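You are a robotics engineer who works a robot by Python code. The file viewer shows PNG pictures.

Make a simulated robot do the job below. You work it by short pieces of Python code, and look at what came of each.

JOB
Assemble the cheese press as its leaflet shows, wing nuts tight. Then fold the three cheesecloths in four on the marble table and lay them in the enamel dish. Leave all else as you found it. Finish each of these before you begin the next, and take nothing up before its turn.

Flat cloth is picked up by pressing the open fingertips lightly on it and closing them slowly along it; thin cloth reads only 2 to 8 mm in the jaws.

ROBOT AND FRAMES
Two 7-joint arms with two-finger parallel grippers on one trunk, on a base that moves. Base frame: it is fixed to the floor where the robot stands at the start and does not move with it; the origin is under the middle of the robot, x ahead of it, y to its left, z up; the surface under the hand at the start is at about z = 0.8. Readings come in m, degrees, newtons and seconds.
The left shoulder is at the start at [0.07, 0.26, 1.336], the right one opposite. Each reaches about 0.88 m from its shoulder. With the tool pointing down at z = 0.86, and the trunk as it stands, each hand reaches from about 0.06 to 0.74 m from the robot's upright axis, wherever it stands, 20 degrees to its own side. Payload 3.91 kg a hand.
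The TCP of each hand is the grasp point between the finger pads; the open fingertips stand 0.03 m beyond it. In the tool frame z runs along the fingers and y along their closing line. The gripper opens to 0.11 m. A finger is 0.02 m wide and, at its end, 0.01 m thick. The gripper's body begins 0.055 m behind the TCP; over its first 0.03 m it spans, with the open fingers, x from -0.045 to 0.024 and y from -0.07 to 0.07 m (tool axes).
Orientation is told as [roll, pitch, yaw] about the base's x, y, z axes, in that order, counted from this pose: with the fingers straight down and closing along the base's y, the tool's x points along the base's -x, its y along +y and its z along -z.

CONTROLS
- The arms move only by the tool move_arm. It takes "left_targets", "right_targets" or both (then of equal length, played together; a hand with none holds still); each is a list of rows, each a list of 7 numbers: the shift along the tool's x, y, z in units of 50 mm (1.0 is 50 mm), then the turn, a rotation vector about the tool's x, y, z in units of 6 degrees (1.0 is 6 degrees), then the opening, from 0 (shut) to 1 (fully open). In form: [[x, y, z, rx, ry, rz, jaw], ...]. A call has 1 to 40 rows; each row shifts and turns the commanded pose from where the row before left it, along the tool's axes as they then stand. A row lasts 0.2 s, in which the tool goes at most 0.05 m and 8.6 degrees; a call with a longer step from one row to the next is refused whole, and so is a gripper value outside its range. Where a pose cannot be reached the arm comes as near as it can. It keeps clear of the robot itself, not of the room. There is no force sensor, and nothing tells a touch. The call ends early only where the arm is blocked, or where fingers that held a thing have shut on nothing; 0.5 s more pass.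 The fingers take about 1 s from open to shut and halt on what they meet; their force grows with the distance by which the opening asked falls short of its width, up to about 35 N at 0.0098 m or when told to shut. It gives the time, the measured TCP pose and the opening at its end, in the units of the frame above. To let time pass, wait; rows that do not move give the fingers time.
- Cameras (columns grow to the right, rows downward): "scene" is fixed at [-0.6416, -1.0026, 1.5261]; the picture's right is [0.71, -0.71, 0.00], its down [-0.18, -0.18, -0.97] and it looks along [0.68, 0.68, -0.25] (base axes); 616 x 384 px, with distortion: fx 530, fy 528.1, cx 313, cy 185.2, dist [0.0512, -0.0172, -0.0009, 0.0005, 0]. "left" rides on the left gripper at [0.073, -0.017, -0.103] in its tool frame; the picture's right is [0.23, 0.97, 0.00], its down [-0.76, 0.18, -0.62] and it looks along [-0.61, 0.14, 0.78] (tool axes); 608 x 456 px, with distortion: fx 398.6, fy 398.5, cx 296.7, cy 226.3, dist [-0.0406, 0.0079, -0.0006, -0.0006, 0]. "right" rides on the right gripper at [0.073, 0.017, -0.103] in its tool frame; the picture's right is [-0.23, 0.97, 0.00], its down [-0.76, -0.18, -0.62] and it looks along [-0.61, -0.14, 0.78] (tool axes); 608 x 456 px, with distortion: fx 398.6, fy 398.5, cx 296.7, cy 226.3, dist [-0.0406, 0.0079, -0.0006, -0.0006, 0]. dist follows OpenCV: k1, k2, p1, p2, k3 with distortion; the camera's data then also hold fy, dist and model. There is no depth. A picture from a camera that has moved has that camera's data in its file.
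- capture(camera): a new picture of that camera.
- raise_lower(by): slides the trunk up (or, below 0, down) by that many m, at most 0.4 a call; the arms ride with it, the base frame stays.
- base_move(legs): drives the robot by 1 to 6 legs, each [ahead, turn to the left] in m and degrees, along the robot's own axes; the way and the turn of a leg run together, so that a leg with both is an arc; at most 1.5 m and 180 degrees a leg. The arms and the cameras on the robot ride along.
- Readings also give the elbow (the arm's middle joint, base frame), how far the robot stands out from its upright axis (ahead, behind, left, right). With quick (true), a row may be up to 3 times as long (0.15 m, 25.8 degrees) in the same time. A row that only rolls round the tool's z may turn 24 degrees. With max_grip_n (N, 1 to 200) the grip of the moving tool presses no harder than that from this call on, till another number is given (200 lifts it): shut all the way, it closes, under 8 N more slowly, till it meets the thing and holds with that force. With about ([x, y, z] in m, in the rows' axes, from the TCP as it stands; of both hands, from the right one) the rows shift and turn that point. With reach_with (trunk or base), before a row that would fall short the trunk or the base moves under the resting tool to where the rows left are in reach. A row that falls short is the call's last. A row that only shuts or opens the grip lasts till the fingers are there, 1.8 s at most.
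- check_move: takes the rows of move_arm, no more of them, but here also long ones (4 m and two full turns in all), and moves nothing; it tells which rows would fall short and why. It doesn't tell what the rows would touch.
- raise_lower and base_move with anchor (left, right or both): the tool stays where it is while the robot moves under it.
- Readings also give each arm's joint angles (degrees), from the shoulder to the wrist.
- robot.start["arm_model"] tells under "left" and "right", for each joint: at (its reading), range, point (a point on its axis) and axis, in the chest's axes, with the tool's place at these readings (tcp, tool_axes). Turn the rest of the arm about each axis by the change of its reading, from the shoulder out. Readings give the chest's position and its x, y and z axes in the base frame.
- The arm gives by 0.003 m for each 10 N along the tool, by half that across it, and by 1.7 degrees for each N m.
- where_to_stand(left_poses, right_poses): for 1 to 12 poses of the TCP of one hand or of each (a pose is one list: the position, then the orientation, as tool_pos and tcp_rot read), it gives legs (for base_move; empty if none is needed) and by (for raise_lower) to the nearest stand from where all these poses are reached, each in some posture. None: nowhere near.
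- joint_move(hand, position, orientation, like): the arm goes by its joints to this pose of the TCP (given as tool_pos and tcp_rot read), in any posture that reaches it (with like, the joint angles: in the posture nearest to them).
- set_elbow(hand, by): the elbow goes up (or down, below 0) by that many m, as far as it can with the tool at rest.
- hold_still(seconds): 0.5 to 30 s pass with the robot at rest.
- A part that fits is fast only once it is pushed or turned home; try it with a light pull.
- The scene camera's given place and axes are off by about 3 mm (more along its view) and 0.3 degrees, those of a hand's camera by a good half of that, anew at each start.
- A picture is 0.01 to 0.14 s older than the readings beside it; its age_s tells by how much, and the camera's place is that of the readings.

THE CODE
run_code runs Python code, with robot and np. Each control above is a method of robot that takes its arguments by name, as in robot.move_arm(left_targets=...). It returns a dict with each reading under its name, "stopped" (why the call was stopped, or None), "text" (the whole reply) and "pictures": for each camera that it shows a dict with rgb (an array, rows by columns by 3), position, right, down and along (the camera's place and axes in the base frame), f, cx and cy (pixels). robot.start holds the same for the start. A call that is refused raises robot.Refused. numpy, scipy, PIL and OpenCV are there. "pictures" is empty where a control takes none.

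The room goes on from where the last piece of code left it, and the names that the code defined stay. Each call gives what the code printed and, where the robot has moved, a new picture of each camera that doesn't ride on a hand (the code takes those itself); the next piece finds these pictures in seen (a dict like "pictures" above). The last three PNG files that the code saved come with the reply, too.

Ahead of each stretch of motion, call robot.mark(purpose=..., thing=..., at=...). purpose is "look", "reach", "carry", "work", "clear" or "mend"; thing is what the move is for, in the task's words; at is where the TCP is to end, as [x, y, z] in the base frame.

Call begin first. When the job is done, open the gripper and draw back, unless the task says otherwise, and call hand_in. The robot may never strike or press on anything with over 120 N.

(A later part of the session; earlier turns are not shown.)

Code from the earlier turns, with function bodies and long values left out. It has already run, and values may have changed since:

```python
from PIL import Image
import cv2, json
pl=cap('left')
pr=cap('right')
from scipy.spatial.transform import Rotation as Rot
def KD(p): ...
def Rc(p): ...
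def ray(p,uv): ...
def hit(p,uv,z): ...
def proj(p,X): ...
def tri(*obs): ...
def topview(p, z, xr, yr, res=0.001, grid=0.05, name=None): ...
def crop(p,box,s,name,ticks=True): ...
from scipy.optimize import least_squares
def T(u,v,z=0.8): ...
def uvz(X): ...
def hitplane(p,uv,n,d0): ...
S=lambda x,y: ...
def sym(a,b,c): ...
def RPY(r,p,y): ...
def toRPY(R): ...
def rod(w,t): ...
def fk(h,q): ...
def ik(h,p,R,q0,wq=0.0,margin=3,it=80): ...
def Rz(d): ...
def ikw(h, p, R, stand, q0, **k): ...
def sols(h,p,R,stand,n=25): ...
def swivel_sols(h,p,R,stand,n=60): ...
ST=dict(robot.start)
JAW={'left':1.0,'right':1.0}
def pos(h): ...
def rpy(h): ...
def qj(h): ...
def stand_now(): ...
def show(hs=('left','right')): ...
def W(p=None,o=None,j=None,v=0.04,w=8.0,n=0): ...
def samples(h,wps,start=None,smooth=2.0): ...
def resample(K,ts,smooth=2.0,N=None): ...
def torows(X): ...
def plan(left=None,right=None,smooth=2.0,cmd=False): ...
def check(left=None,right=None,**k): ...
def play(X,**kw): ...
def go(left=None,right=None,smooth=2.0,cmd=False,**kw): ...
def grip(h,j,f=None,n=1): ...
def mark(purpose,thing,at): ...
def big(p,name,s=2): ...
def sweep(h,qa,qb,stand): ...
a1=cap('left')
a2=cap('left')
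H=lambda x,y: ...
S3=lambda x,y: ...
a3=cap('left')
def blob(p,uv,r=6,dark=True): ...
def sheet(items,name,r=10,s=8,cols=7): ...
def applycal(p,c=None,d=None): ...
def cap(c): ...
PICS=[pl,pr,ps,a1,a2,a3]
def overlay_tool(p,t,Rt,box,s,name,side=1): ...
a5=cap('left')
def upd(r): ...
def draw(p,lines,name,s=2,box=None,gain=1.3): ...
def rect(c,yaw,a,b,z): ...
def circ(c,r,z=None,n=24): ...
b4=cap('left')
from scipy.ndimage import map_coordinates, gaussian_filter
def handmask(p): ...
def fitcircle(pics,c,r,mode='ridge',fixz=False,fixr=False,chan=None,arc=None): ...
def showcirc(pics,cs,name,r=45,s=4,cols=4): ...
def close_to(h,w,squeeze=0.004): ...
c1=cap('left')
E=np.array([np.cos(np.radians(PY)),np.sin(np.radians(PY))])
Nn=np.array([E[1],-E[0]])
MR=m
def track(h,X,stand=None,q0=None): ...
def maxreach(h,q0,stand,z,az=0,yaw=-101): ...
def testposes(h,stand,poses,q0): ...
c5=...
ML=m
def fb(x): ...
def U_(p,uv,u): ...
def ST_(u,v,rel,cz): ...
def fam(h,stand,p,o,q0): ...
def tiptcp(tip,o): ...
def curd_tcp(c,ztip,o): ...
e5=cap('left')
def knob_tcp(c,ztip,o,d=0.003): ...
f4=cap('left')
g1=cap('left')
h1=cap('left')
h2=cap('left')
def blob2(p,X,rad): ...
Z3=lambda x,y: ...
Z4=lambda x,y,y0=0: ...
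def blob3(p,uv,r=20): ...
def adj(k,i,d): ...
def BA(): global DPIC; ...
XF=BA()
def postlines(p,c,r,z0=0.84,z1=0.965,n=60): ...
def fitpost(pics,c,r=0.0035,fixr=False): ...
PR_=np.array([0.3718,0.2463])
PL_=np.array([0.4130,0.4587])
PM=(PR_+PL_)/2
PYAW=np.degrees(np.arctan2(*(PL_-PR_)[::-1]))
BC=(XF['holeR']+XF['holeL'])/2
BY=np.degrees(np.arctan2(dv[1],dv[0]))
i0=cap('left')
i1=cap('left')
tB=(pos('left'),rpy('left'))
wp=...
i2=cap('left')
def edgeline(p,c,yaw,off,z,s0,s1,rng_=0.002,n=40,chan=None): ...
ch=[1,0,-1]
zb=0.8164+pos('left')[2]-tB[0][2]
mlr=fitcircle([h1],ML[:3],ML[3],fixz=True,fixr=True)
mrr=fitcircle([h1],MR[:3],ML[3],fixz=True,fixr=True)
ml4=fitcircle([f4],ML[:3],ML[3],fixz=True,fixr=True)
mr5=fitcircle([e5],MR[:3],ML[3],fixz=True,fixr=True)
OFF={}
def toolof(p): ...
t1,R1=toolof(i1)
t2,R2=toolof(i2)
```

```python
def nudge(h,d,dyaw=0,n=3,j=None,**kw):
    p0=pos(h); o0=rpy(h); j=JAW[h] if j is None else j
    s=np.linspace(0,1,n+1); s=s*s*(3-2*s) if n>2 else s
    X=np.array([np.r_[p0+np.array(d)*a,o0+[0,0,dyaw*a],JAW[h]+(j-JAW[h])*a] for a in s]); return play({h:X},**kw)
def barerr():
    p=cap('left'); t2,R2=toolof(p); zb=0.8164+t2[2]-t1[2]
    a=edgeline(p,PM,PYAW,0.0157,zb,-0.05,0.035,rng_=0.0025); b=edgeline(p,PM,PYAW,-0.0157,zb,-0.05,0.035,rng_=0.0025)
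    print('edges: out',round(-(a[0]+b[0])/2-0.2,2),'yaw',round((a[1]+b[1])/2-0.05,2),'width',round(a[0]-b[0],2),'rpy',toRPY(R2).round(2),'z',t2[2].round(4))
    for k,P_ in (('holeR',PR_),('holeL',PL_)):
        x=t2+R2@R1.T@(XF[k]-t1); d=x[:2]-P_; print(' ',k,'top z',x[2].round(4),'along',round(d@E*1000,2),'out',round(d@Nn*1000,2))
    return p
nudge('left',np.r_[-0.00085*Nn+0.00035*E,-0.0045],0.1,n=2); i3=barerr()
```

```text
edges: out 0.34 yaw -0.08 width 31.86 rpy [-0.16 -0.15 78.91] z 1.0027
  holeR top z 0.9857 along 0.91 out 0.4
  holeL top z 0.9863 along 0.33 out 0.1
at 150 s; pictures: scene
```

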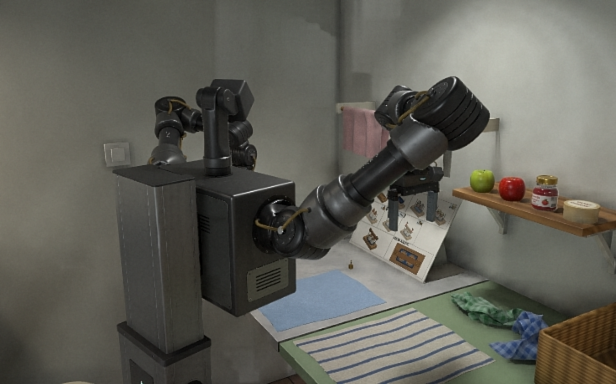

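```python
nudge('left',np.r_[-0.0002*Nn-0.0004*E,-0.009],0.05,n=4); print(ST['stopped']); i4=barerr()
big(i4,'l.png')
```

```text
None
edges: out 0.12 yaw -0.08 width 31.88 rpy [-0.2  -0.15 78.91] z 0.9941
  holeR top z 0.977 along 0.45 out 0.17
  holeL top z 0.9777 along -0.12 out -0.12
at 151 s; pictures: scene, l.png
```

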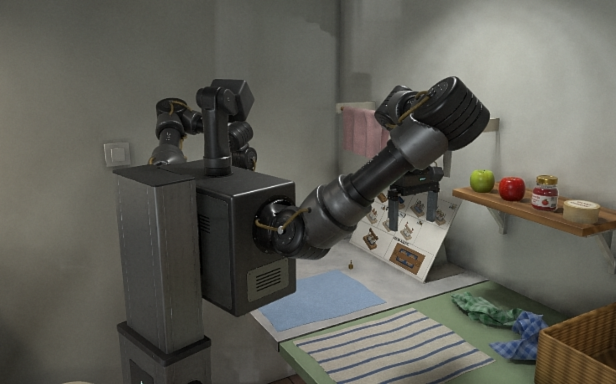

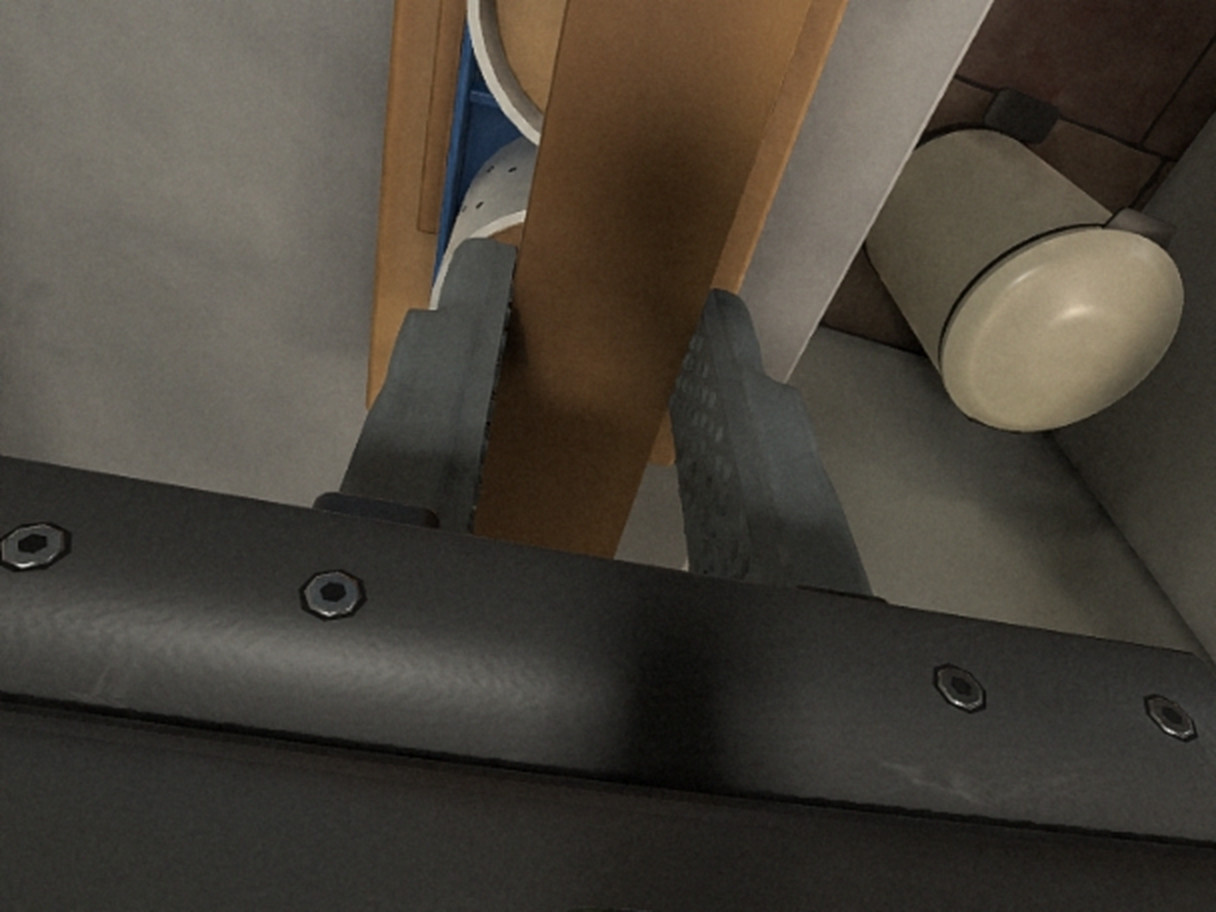

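```python
nudge('left',[0,0,-0.0245],0,n=6); print(ST['stopped']); i5=barerr()
mark('clear','bar of the press',[*PM,1.05])
grip('left',0.45)
go(left=[W([*PM,1.01],[0,0,PYAW],v=0.025),W([*(PM-0.05*E+0.03*Nn),1.06],v=0.03)]); show(['left'])
i6=cap('left'); big(i6,'l.png')
```

```text
None
edges: out -0.21 yaw -0.1 width 31.84 rpy [-0.16 -0.19 78.9 ] z 0.9701
  holeR top z 0.9529 along 0.38 out -0.2
  holeL top z 0.9538 along -0.19 out -0.45
t 155.2 stopped None base [-0.0014, -0.0027, 0.2] chest z 1.1557
  left [0.4125 0.2978 1.0601] [ 0.1  0.3 79.2] w 0.0493 q [ 137.4   43.5 -119.5  128.6  -73.2   29.1 -110.3] elbow uvz [-0.03  0.6   1.36]
at 155 s; pictures: scene, l.png
```

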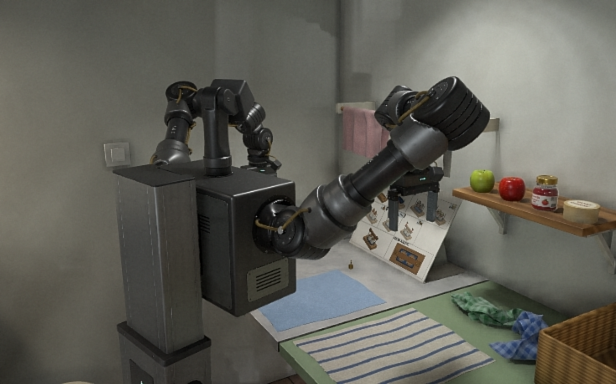

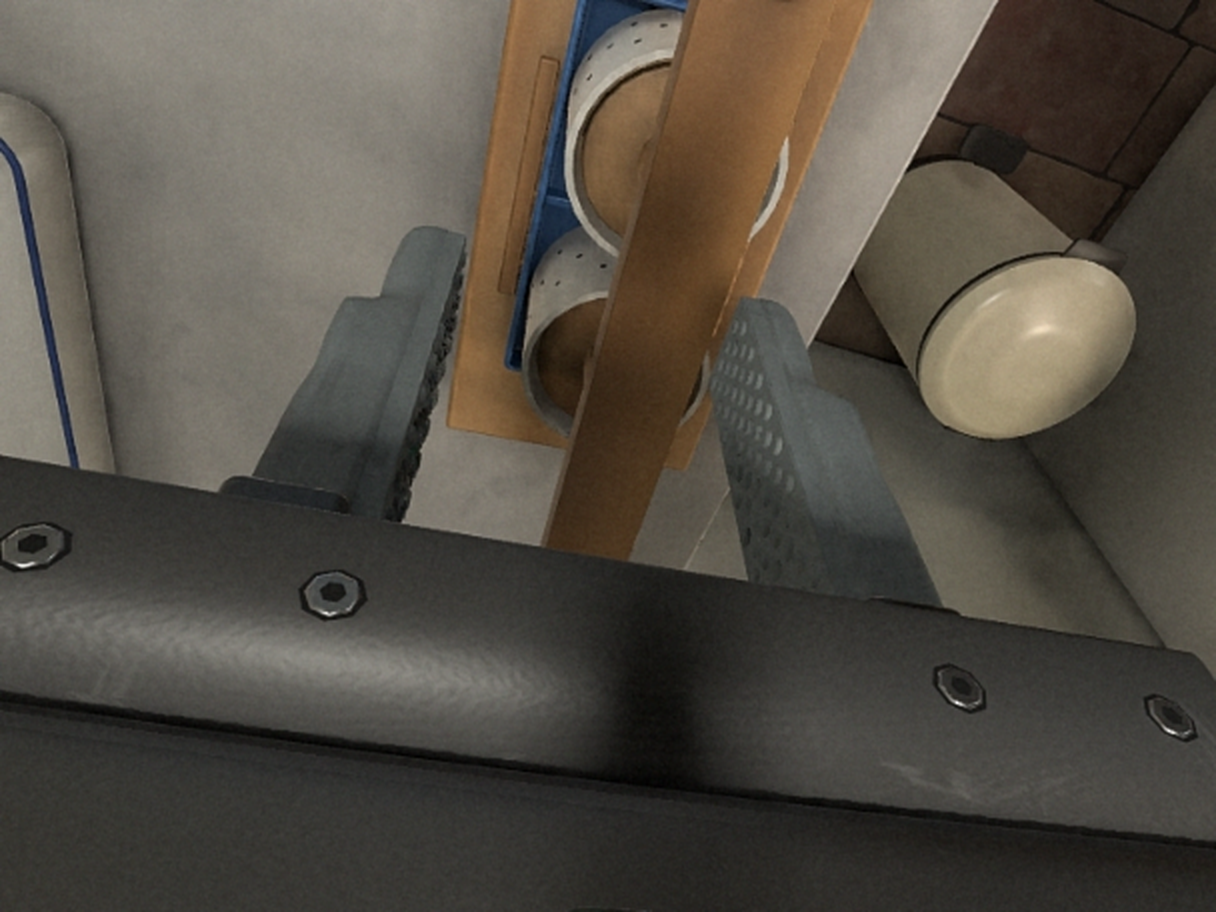

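```python
N1=tri((c1,H(657,536)),(c5,H(314,425)),(a1,H(1196,50)),(pr,H(836,149))); print(N1)
def tile(p,X,r,s,gain=1.3):
    uv=proj(p,X)[0]; x0,y0=int(uv[0])-r,int(uv[1])-r
    M=np.array([[s,0,(-x0+.5)*s-.5],[0,s,(-y0+.5)*s-.5]],float)
    im=np.clip(cv2.warpAffine(p['rgb'],M,(2*r*s,2*r*s),flags=cv2.INTER_CUBIC)*gain,0,255).astype(np.uint8)
    for x in range((x0//10+1)*10,x0+2*r,10):
        c=int((x-x0+0.5)*s); cv2.line(im,(c,0),(c,6),(255,0,0),1); cv2.putText(im,str(x),(c-10,18),0,0.35,(255,0,0),1)
    for y in range((y0//10+1)*10,y0+2*r,10):
        c=int((y-y0+0.5)*s); cv2.line(im,(0,c),(6,c),(255,0,0),1); cv2.putText(im,str(y),(8,c+4),0,0.35,(255,0,0),1)
    return im
N2=tri((g1,H(148,190)),(pl,H(618,553))); print(N2,uvz(N2[0]))
Image.fromarray(np.vstack([np.hstack([tile(c1,N1[0],35,8),tile(c5,N1[0],35,8)]),np.hstack([tile(a1,N1[0],28,10),tile(g1,N2[0],56,5,1.8)])])).save('l.png')
print('bar top',edgeline(i6,PM,PYAW,0.0159,0.9535,-0.09,0.05,rng_=0.002),edgeline(i6,PM,PYAW,-0.0159,0.9535,-0.09,0.05,rng_=0.0012))
```

```text
(array([0.6361, 0.0924, 0.8109]), [0.0002, 0.0007, 0.0006, 0.0006])
(array([1.0187, 0.5505, 0.8065]), [0.0026, 0.0026]) [0.6746 0.8387 0.8065]
bar top [15.68  0.16  0.34 37.  ] [-16.14   0.22   0.07  40.  ]
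at 155 s; pictures: l.png
```

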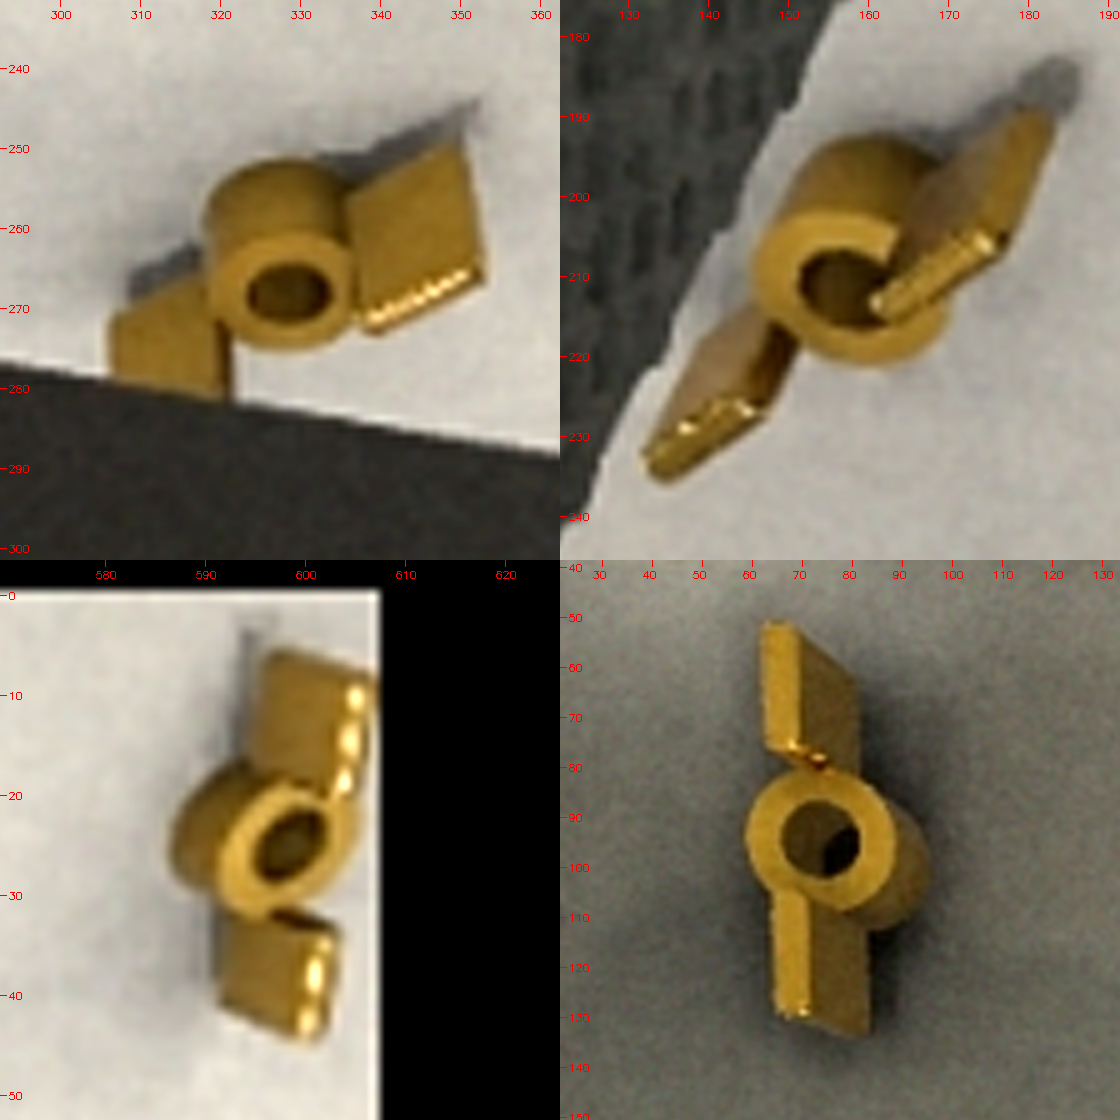

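```python
hub=tri((c1,(328.6,268.1)),(c5,(157.3,211.5)),(a1,(598.4,24.7))); print('hub top',hub)
w1o=tri((c1,(352.6,265.5)),(c5,(176.5,205.3)),(a1,(605.8,7.8))); w1i=tri((c1,(338.4,272)),(c5,(161,214)),(a1,(603.8,20.3)))
w2o=tri((c5,(133,234.3)),(a1,(600.2,44.5))); w2i=tri((c5,(146.6,226.3)),(a1,(602,33.3)))
wb=tri((c1,(349.8,249.3)),(c5,(182.3,190.3)),(a1,(596.7,5.3)))
for n,x in (('w1o',w1o),('w1i',w1i),('w2o',w2o),('w2i',w2i),('wing bottom',wb)): print(n,x,'r',np.linalg.norm(x[0][:2]-hub[0][:2]).round(4))
print('dir',np.degrees(np.arctan2(*(w1o[0]-w2o[0])[1::-1])))
zh=hub[0][2]
print('hub dia',np.linalg.norm(hit(g1,(59,94),zh)-hit(g1,(88.7,94),zh)),'bore',np.linalg.norm(hit(g1,(65.7,94),zh)-hit(g1,(81.6,94),zh)))
zw=w1o[0][2]; A=hit(g1,(65,50.8),zw); B=hit(g1,(68,129.5),zw); print('span',np.linalg.norm(A-B),'thick',np.linalg.norm(hit(g1,(64.5,120),zw)-hit(g1,(71.5,120),zw)),'dir',np.degrees(np.arctan2(*(A-B)[1::-1])),(A+B)/2)
N2=hit(g1,(73.7,94),zh); print(N2,uvz(N2))
print('wall',uvz(hit(a5,H(60,200),0.8)),uvz(hit(a5,H(10,290),0.8)),uvz(hit(a3,H(120,70),0.8)),uvz(hit(pl,H(668,563),0.8)),'back',uvz(hit(g1,H(800,120),0.8)))
```

```text
hub top (array([0.6363, 0.0932, 0.8118]), [0.0002, 0.0001, 0.0002])
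w1o (array([0.6526, 0.1051, 0.8204]), [0.0003, 0.0001, 0.0004]) r 0.0202
w1i (array([0.6421, 0.0983, 0.8212]), [0.0003, 0.0002, 0.0005]) r 0.0077
w2o (array([0.62  , 0.0797, 0.82  ]), [0.0001, 0.0001]) r 0.0212
w2i (array([0.6305, 0.0873, 0.82  ]), [0.0002, 0.0002]) r 0.0083
wing bottom (array([0.6523, 0.1049, 0.8026]), [0.0002, 0.0004, 0.0003]) r 0.0198
dir 37.92362182236324
hub dia 0.015970303976146214 bore 0.008548947320975601
span 0.04176520094558182 thick 0.0036343549199974656 dir 1.4593896216684497 [1.01836143 0.5514913  0.8204    ]
[1.01851606 0.55118306 0.8118    ] [0.6743 0.8393 0.8118]
wall [0.0547 0.8942 0.8   ] [0.0065 0.9014 0.8   ] [0.1355 0.9034 0.8   ] [0.6649 0.9074 0.8   ] back [0.7576 0.6608 0.8   ]
at 155 s; pictures: none, as the robot has not moved
```

```python
N1=hub[0]; ny=37.9+270
wp=[W([0.53,0.19,1.01],[0,0,190],j=0.55),W([*N1[:2],0.91],[0,0,ny-8]),W([*N1[:2],0.875],[0,0,ny],v=0.02)]
if check(left=wp+[W([*N1[:2],0.834])]):
    mark('reach','first wing nut',[*N1[:2],0.834]); go(left=wp)
show(['left']); j1=cap('left')
def nutlines(c,zb,ang,col=(255,0,0)):
    return [(circ([c[0],c[1],zb+0.0118],0.008),col),(circ([c[0],c[1],zb+0.0118],0.00425),col),(rect(c,ang,0.0415,0.0036,zb+0.0204),(0,255,0))]
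uv=proj(j1,N1)[0].astype(int); _=draw(j1,nutlines(N1,0.8,37.9),'l.png',s=6,box=(uv[0]-90,max(0,uv[1]-60),uv[0]+90,uv[1]+60))
```

```text
33 rows: every row is in reach
t 162.0 stopped None base [-0.0014, -0.0027, 0.2] chest z 1.1546
  left [0.6355 0.0931 0.874 ] [  0.1   0.3 -52.2] w 0.0612 q [  98.2    0.  -117.3   56.8  -71.3   21.5   96. ] elbow uvz [0.21 0.39 1.2 ]
at 162 s; pictures: scene, l.png
```

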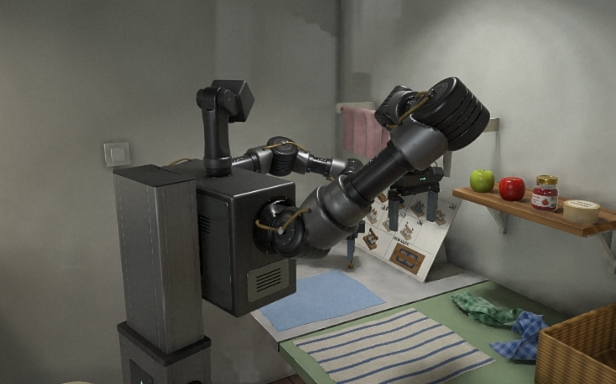

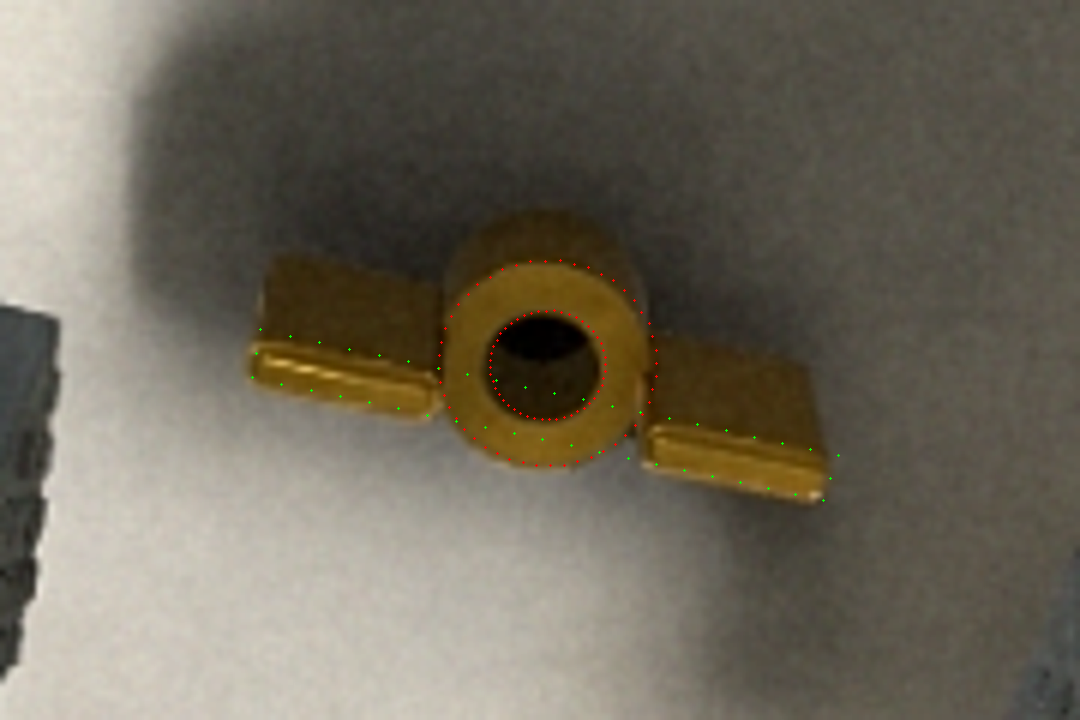

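```python
go(left=[W([N1[0]-0.0002,N1[1]-0.0002,0.834],[0,0,ny],v=0.015)]); w=close_to('left',0.041,0.0055); show(['left'])
j2=cap('left'); tN,RN=toolof(j2)
def bore(p,guess):
    return fitcircle([p],guess,0.00425,mode='out',fixz=True,fixr=True,chan=[1,0.5,-0.5])
b=bore(j2,[*N1[:2],0.8118]); NIH=RN.T@(b[:3]-tN); print('nut in hand (mm)',(NIH*1000).round(2))
mark('carry','first wing nut',[*PR_,1.001])
wp=[W([*N1[:2],0.89],[0,0,ny],v=0.03),W([*(PR_+0.07*Nn),1.025],[0,0,343]),W([*PR_,1.025],v=0.03),W([*PR_,1.008],v=0.01)]
if w>0.038 and check(left=wp+[W([*PR_,0.99],[0,0,180]),W([*PR_,0.98],[0,0,25])]): go(left=wp)
show(['left']); j3=cap('left'); t,Rt=toolof(j3)
b=bore(j3,t+Rt@NIH); print('nut in hand',(Rt.T@(b[:3]-t)*1000).round(2),'nut-post',((b[:2]-PR_)*1000).round(2))
uv=proj(j3,b[:3])[0].astype(int); _=draw(j3,nutlines(b,b[2]-0.0118,toRPY(Rt)[2]+90)+[(circ([*PR_,0.967],0.003),(0,255,255)),(circ([*PR_,0.9535],0.0048),(0,255,255))],'l.png',s=5,box=(uv[0]-110,max(0,uv[1]-110),uv[0]+110,uv[1]+70))
```

```text
grip left 0.0411 None
t 164.7 stopped None base [-0.0014, -0.0027, 0.2] chest z 1.1546
  left [0.6356 0.0928 0.834 ] [  0.1  -0.1 -52.4] w 0.0411 q [  94.    -0.4 -118.1   54.8  -68.6   19.1   95.3] elbow uvz [0.21 0.38 1.17]
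nut in hand (mm) [-0.34 -0.17 22.24]
55 rows: every row is in reach
t 168.2 stopped None base [-0.0014, -0.0027, 0.2] chest z 1.1556
  left [0.3723 0.2466 1.0078] [ -0.2   0.  -16.7] w 0.0411 q [ 133.9   36.  -122.1  140.3  -61.    19.2  172.4] elbow uvz [0.02 0.57 1.37]
nut in hand [-1.52  2.84 22.23] nut-post [3.31 2.89]
at 168 s; pictures: scene, l.png
```

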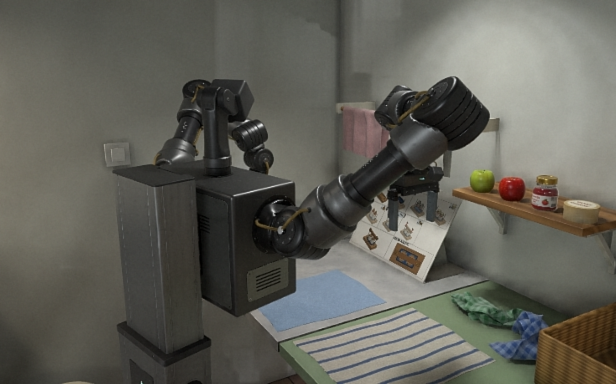

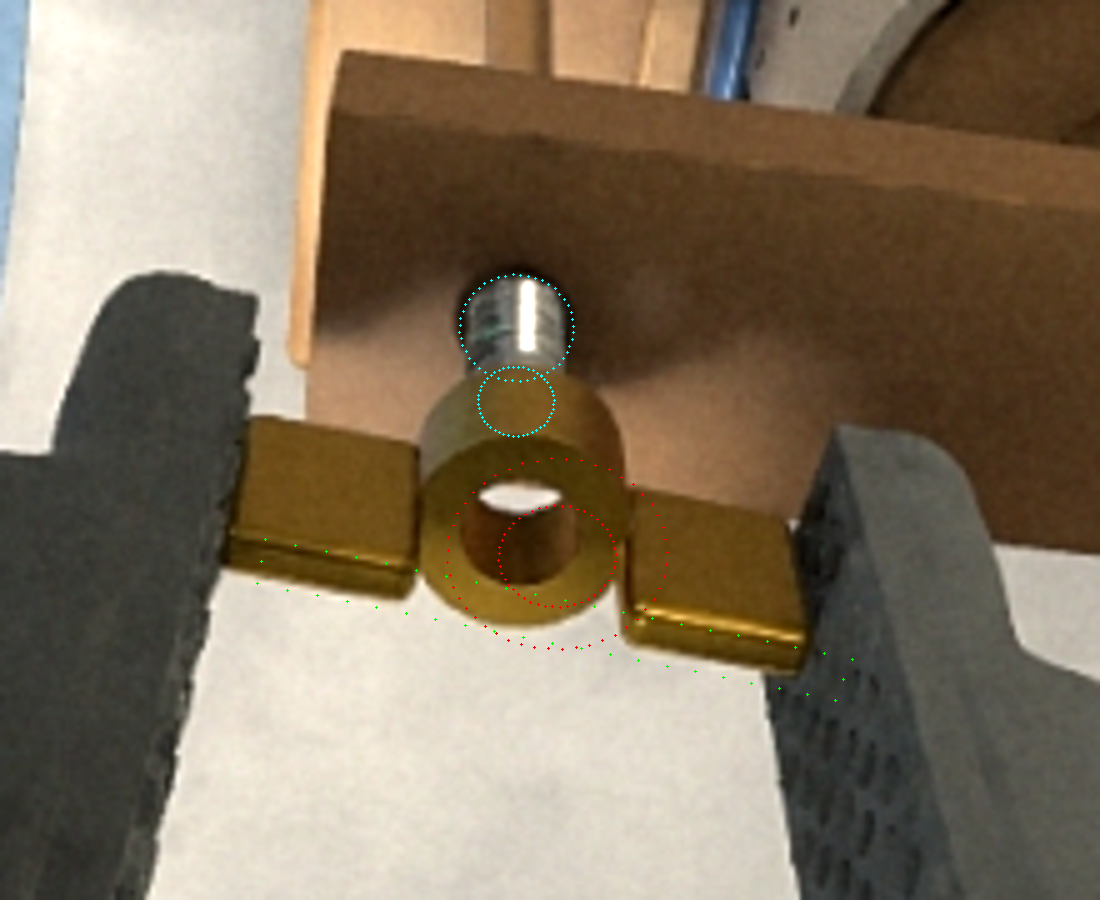

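```python
def nutview(p,name,extra=[],s=8):
    t,Rt=toolof(p); c=t+Rt@NIH; uv=proj(p,c)[0].astype(int)
    print('nut-post mm',((c[:2]-POST)*1000).round(2),'nut bottom z',round(c[2]-0.0118,4),'rpy',toRPY(Rt).round(2),'J7',qj(p['cam'])[6])
    return draw(p,nutlines(c,c[2]-0.0118,toRPY(Rt)[2]+90)+[(circ([*POST,0.967],0.003),(0,255,255)),(circ([*POST,0.9535],0.0048),(0,255,255))]+extra,name,s=s,box=(uv[0]-70,uv[1]-65,uv[0]+70,uv[1]+40),gain=1.4)
POST=PR_
a=nutview(j2,None,s=5); b_=nutview(j3,None,s=5); Image.fromarray(np.hstack([a,b_])).save('l.png')
print(fitpost([j3],PR_,0.0039,fixr=True).round(4))
```

```text
nut-post mm [ 264.52 -153.68] nut bottom z 0.8 rpy [  0.11  -0.09 -52.37] J7 172.4
nut-post mm [1.32 0.35] nut bottom z 0.9736 rpy [ -0.23  -0.01 -16.7 ] J7 172.4
[0.3705 0.2462 0.0042]
at 168 s; pictures: l.png
```

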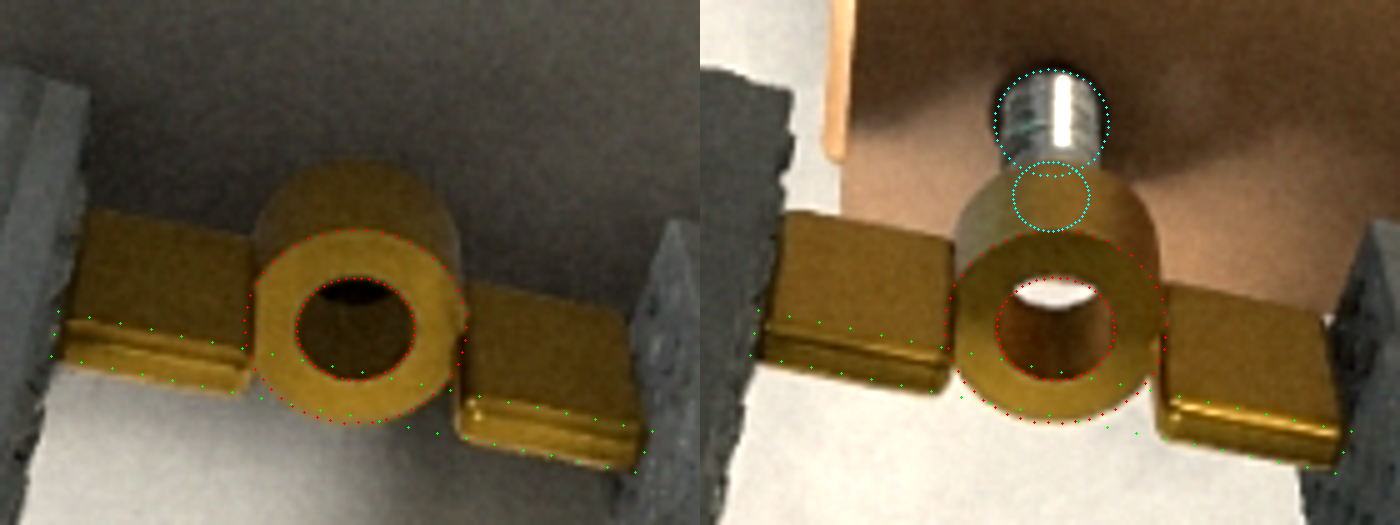

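```python
nudge('left',[-0.0015,-0.0004,-0.005],-3,n=2); j4=cap('left'); a=nutview(j4,None,s=5)
t,Rt=toolof(j4); e=POST-(t+Rt@NIH)[:2]
z0=t[2]
nudge('left',[e[0]*0.8,e[1]*0.8,-0.005],0,n=3); j5=cap('left'); b_=nutview(j5,None,s=5); print('went down',round(z0-toolof(j5)[0][2],4))
Image.fromarray(np.hstack([a,b_])).save('l.png')
```

```text
nut-post mm [-0.84 -1.02] nut bottom z 0.9692 rpy [ -0.19   0.02 -19.93] J7 170.0
nut-post mm [-0.24  0.29] nut bottom z 0.964 rpy [ -0.2    0.02 -19.9 ] J7 169.6
went down 0.0052
at 170 s; pictures: scene, l.png
```

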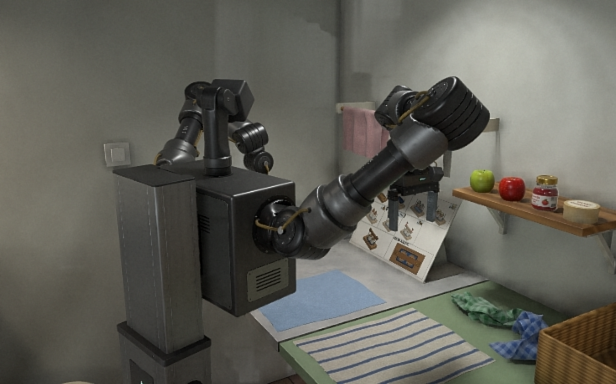

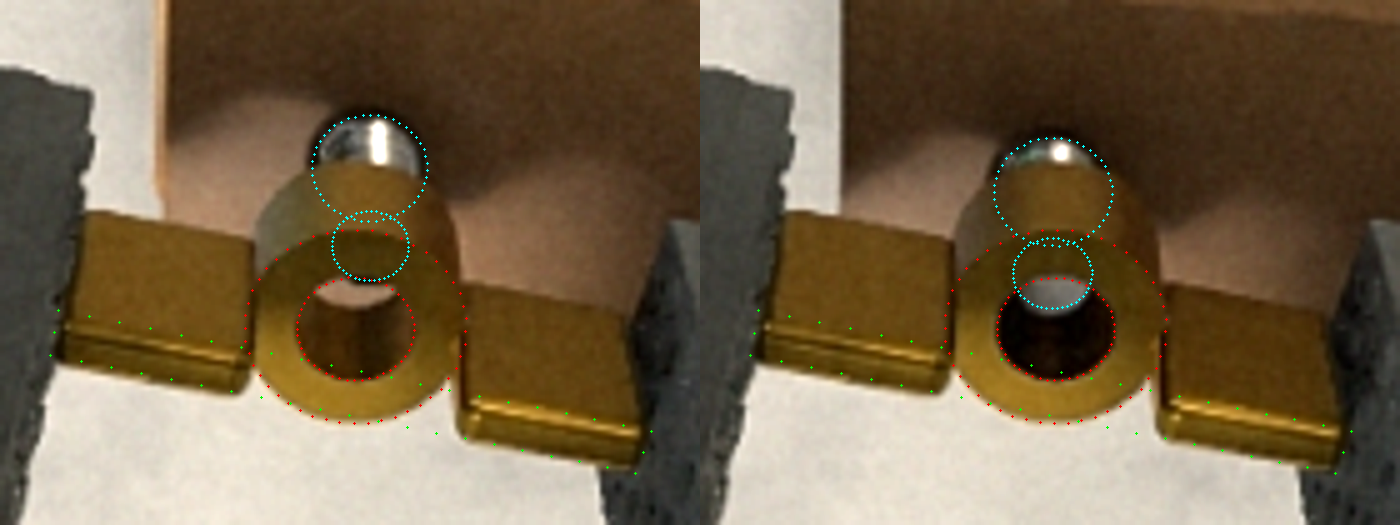

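```python
mark('work','first wing nut',[*PR_,0.987])
z0=toolof(j5)[0][2]
nudge('left',[0.0001,-0.0002,-0.0025],0,n=2); j6=cap('left'); _=nutview(j6,'l.png'); print('went down',round(z0-toolof(j6)[0][2],4),ST['left_width'])
```

```text
nut-post mm [0.34 0.22] nut bottom z 0.9611 rpy [ -0.2    0.03 -19.89] J7 169.6
went down 0.0028 0.0411
at 171 s; pictures: scene, l.png
```

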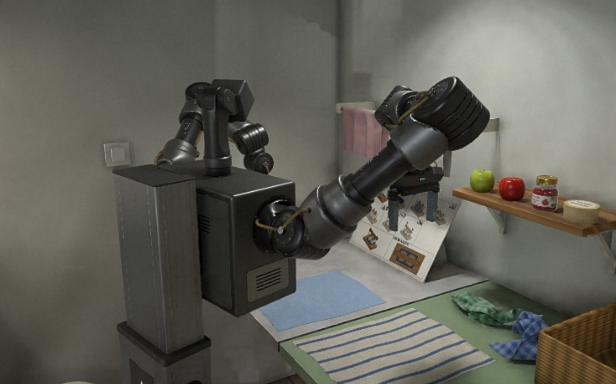

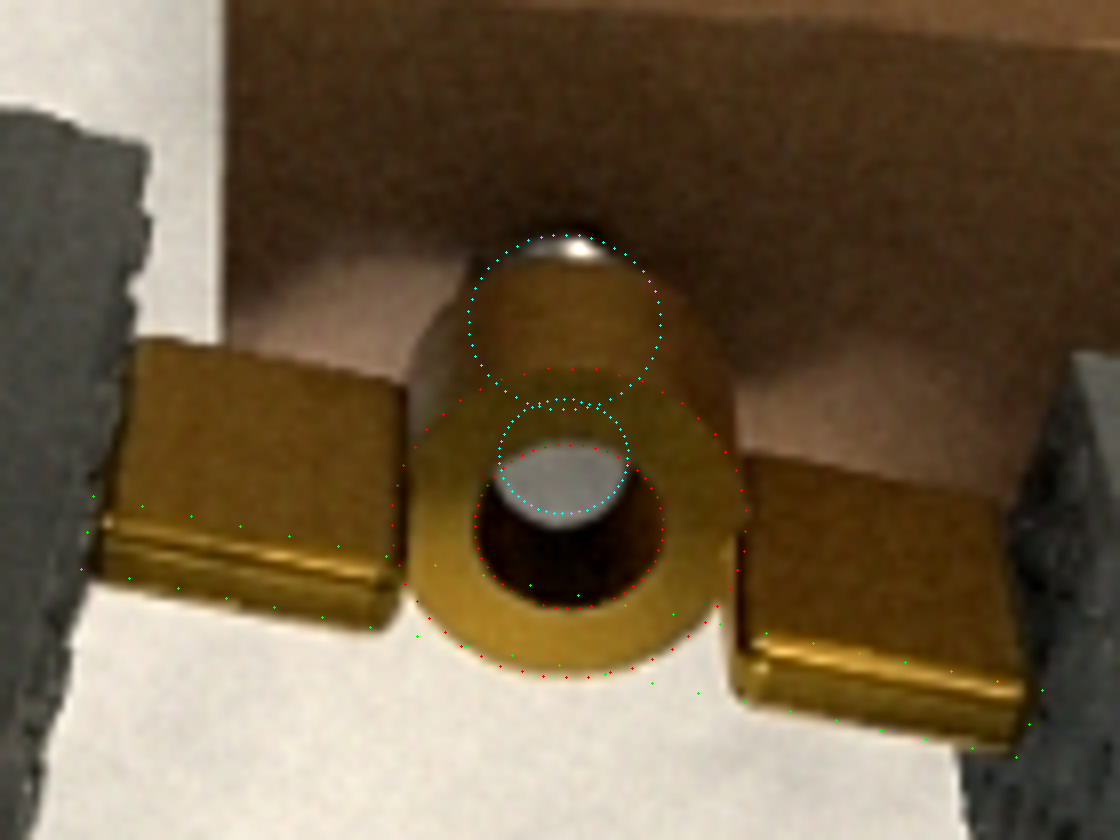

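```python
z0=toolof(j6)[0][2]
nudge('left',[-0.0002,-0.0001,-0.003],0,n=2); j7=cap('left'); _=nutview(j7,'l.png'); print('went down',round(z0-toolof(j7)[0][2],4),ST['left_width'])
```

```text
nut-post mm [-0.19 -0.6 ] nut bottom z 0.9588 rpy [ -0.18  -0.   -19.91] J7 169.9
went down 0.0024 0.0411
at 172 s; pictures: scene, l.png
```

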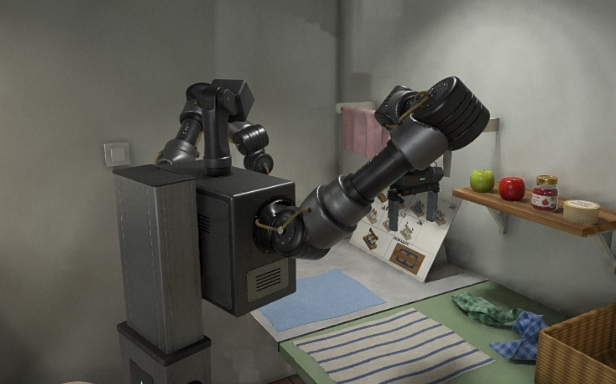

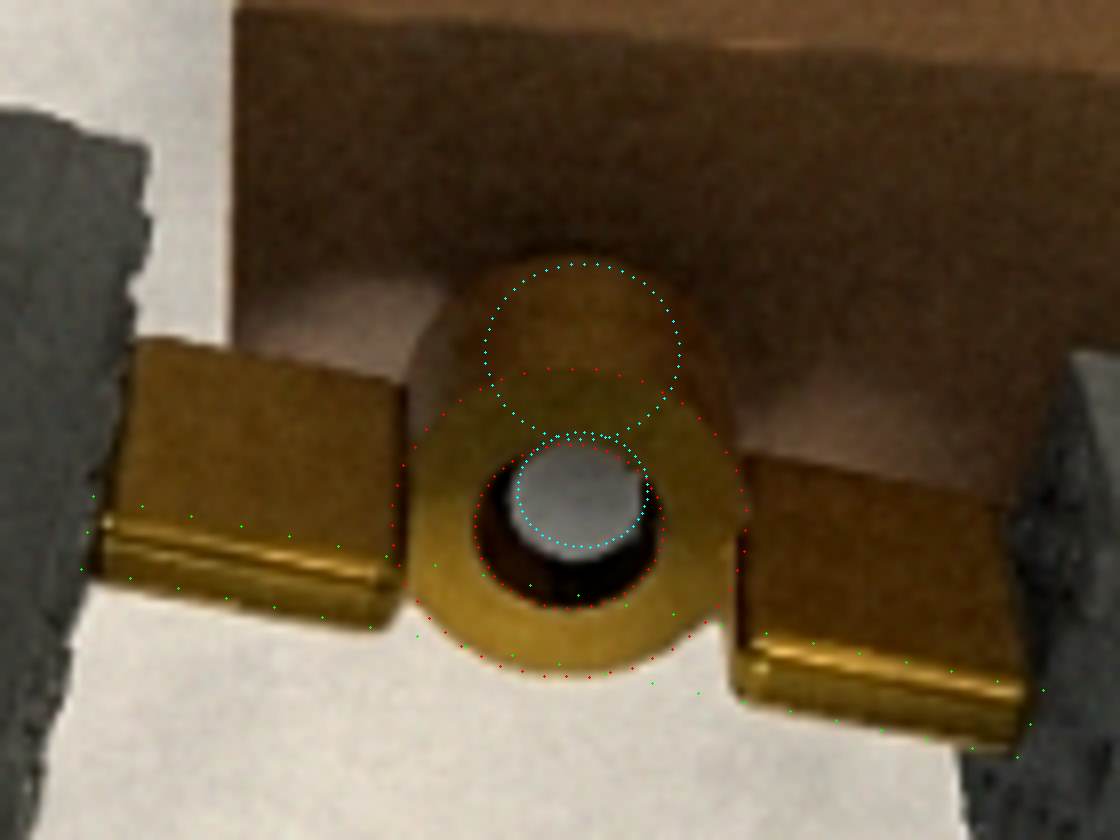

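```python
z0=toolof(j7)[0][2]
nudge('left',[0.0002,0.0003,-0.0025],0,n=2); j8=cap('left'); _=nutview(j8,'l.png'); print('went down',round(z0-toolof(j8)[0][2],4),ST['left_width'])
```

```text
nut-post mm [ 0.16 -0.28] nut bottom z 0.956 rpy [ -0.06   0.07 -19.89] J7 169.9
went down 0.0028 0.0411
at 172 s; pictures: scene, l.png
```

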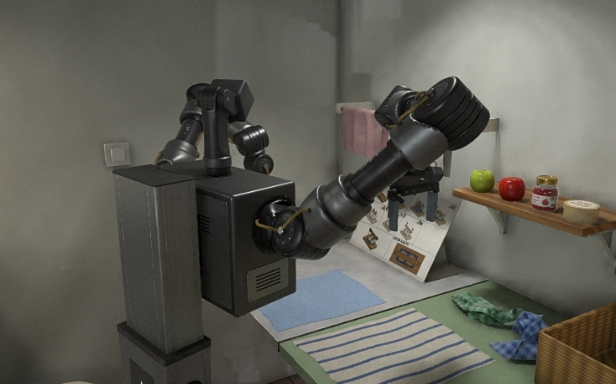

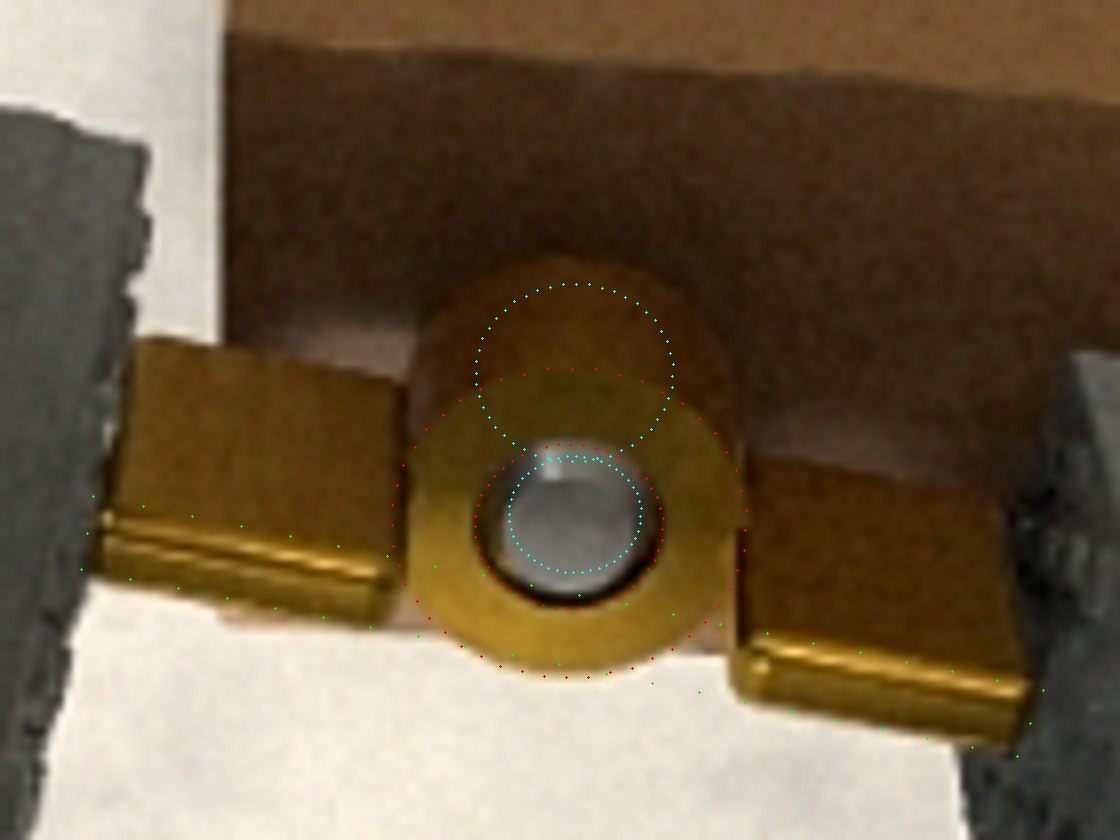

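```python
def screw(h,deg,feed,step=8.0,ecc=None):
    ecc=NIH*[1,1,0] if ecc is None else ecc
    p0=pos(h); o0=rpy(h); n=int(np.ceil(abs(deg)/step)); c=p0+RPY(*o0)@ecc; X=[]
    for a in np.linspace(0,1,n+1):
        o=o0+[0,0,-deg*a]; X.append(np.r_[c-RPY(*o)@ecc-[0,0,feed*a],o,JAW[h]])
    ok=play({h:np.array(X)}); return ok
def wingangle(p,zb=None):
    t,Rt=toolof(p); return t,Rt
y0=rpy('left')[2]; z0=toolof(j8)[0][2]
screw('left',90,0.0008); k1=cap('left'); _=nutview(k1,'l.png'); print('turned',(y0-rpy('left')[2])%360,'down',round(z0-toolof(k1)[0][2],4),ST['left_width'])
big(k1,'r.png')
```

```text
nut-post mm [0.37 0.24] nut bottom z 0.9555 rpy [   0.06    0.21 -109.82] J7 80.5
turned 89.9 down 0.0005 0.0411
at 175 s; pictures: scene, l.png, r.png
```

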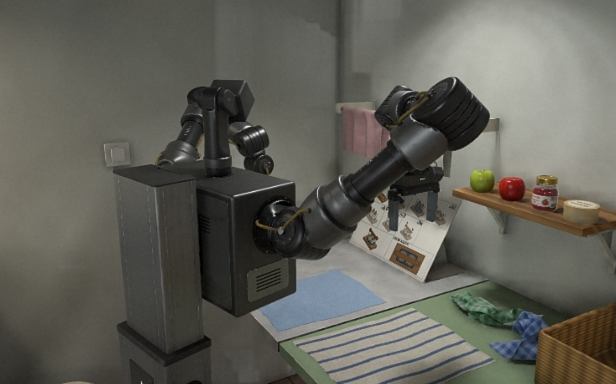

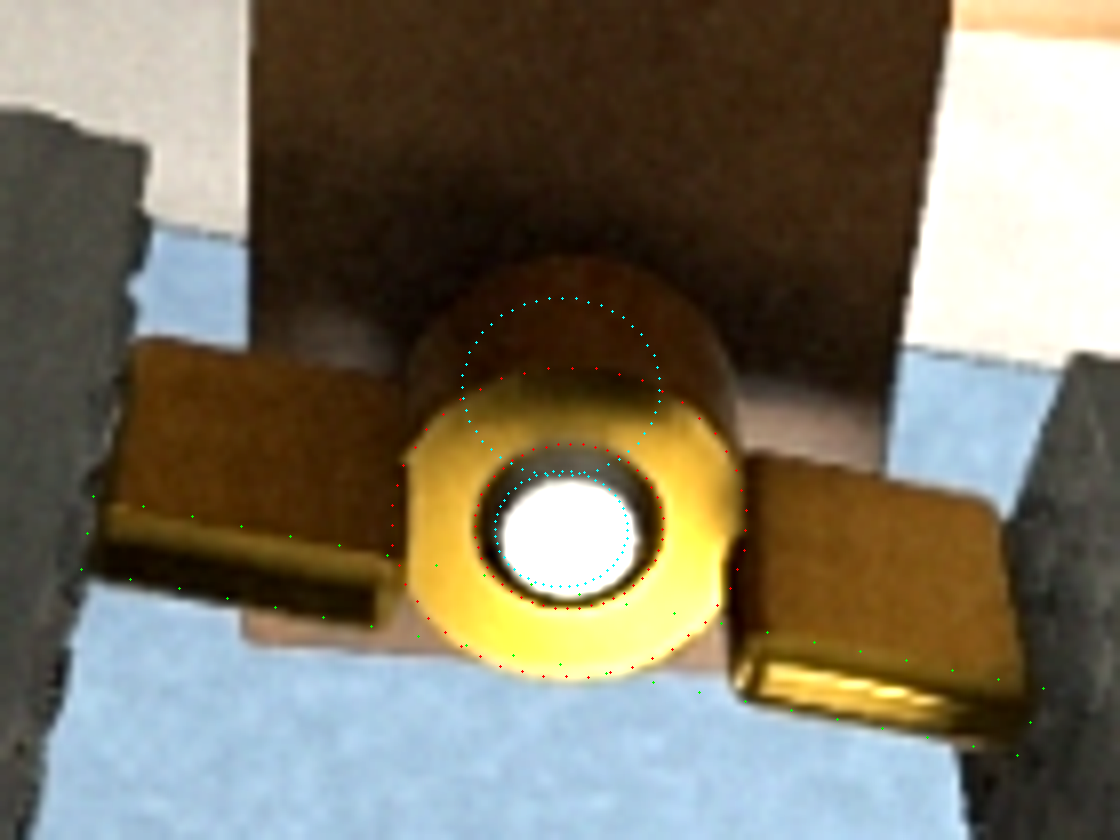

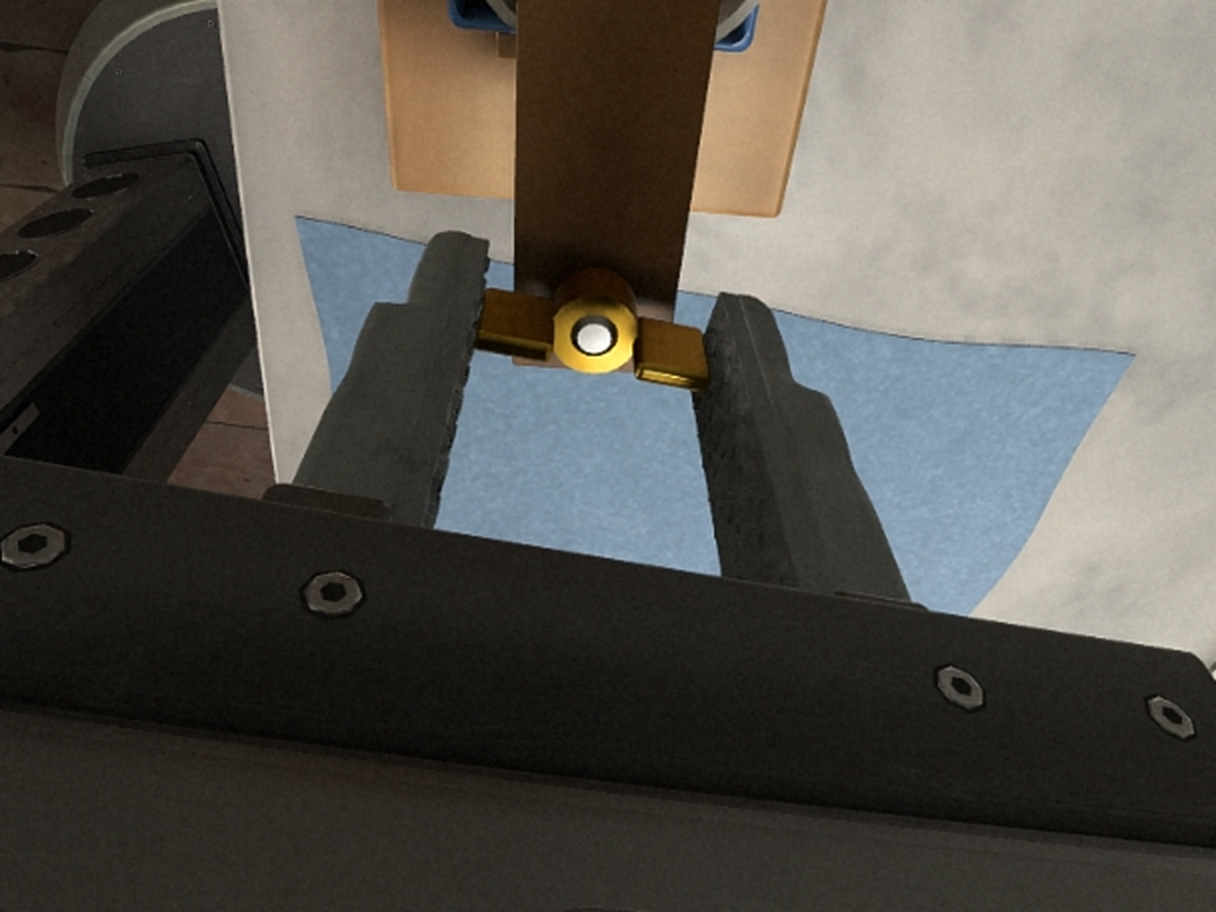

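```python
YC=[y0-90]; ZC=[z0-0.0008]
def turnstep(deg,feed,name=None,s=5):
    screw('left',deg,feed); YC[0]-=deg; ZC[0]-=feed
    p=cap('left'); t,Rt=toolof(p); im=nutview(p,name,s=s)
    print('   yaw lag',round((toRPY(Rt)[2]-YC[0]+180)%360-180,2),'z above commanded (mm)',round((t[2]-ZC[0])*1000,2),'w',ST['left_width'],ST['stopped'])
    return p,im
k2,_=turnstep(90,0.001,'l.png',8); big(k2,'r.png')
```

```text
nut-post mm [ 0.78 -0.04] nut bottom z 0.9553 rpy [  0.1    0.14 160.05] J7 -9.9
   yaw lag -0.05 z above commanded (mm) 1.06 w 0.0411 None
at 178 s; pictures: scene, l.png, r.png
```

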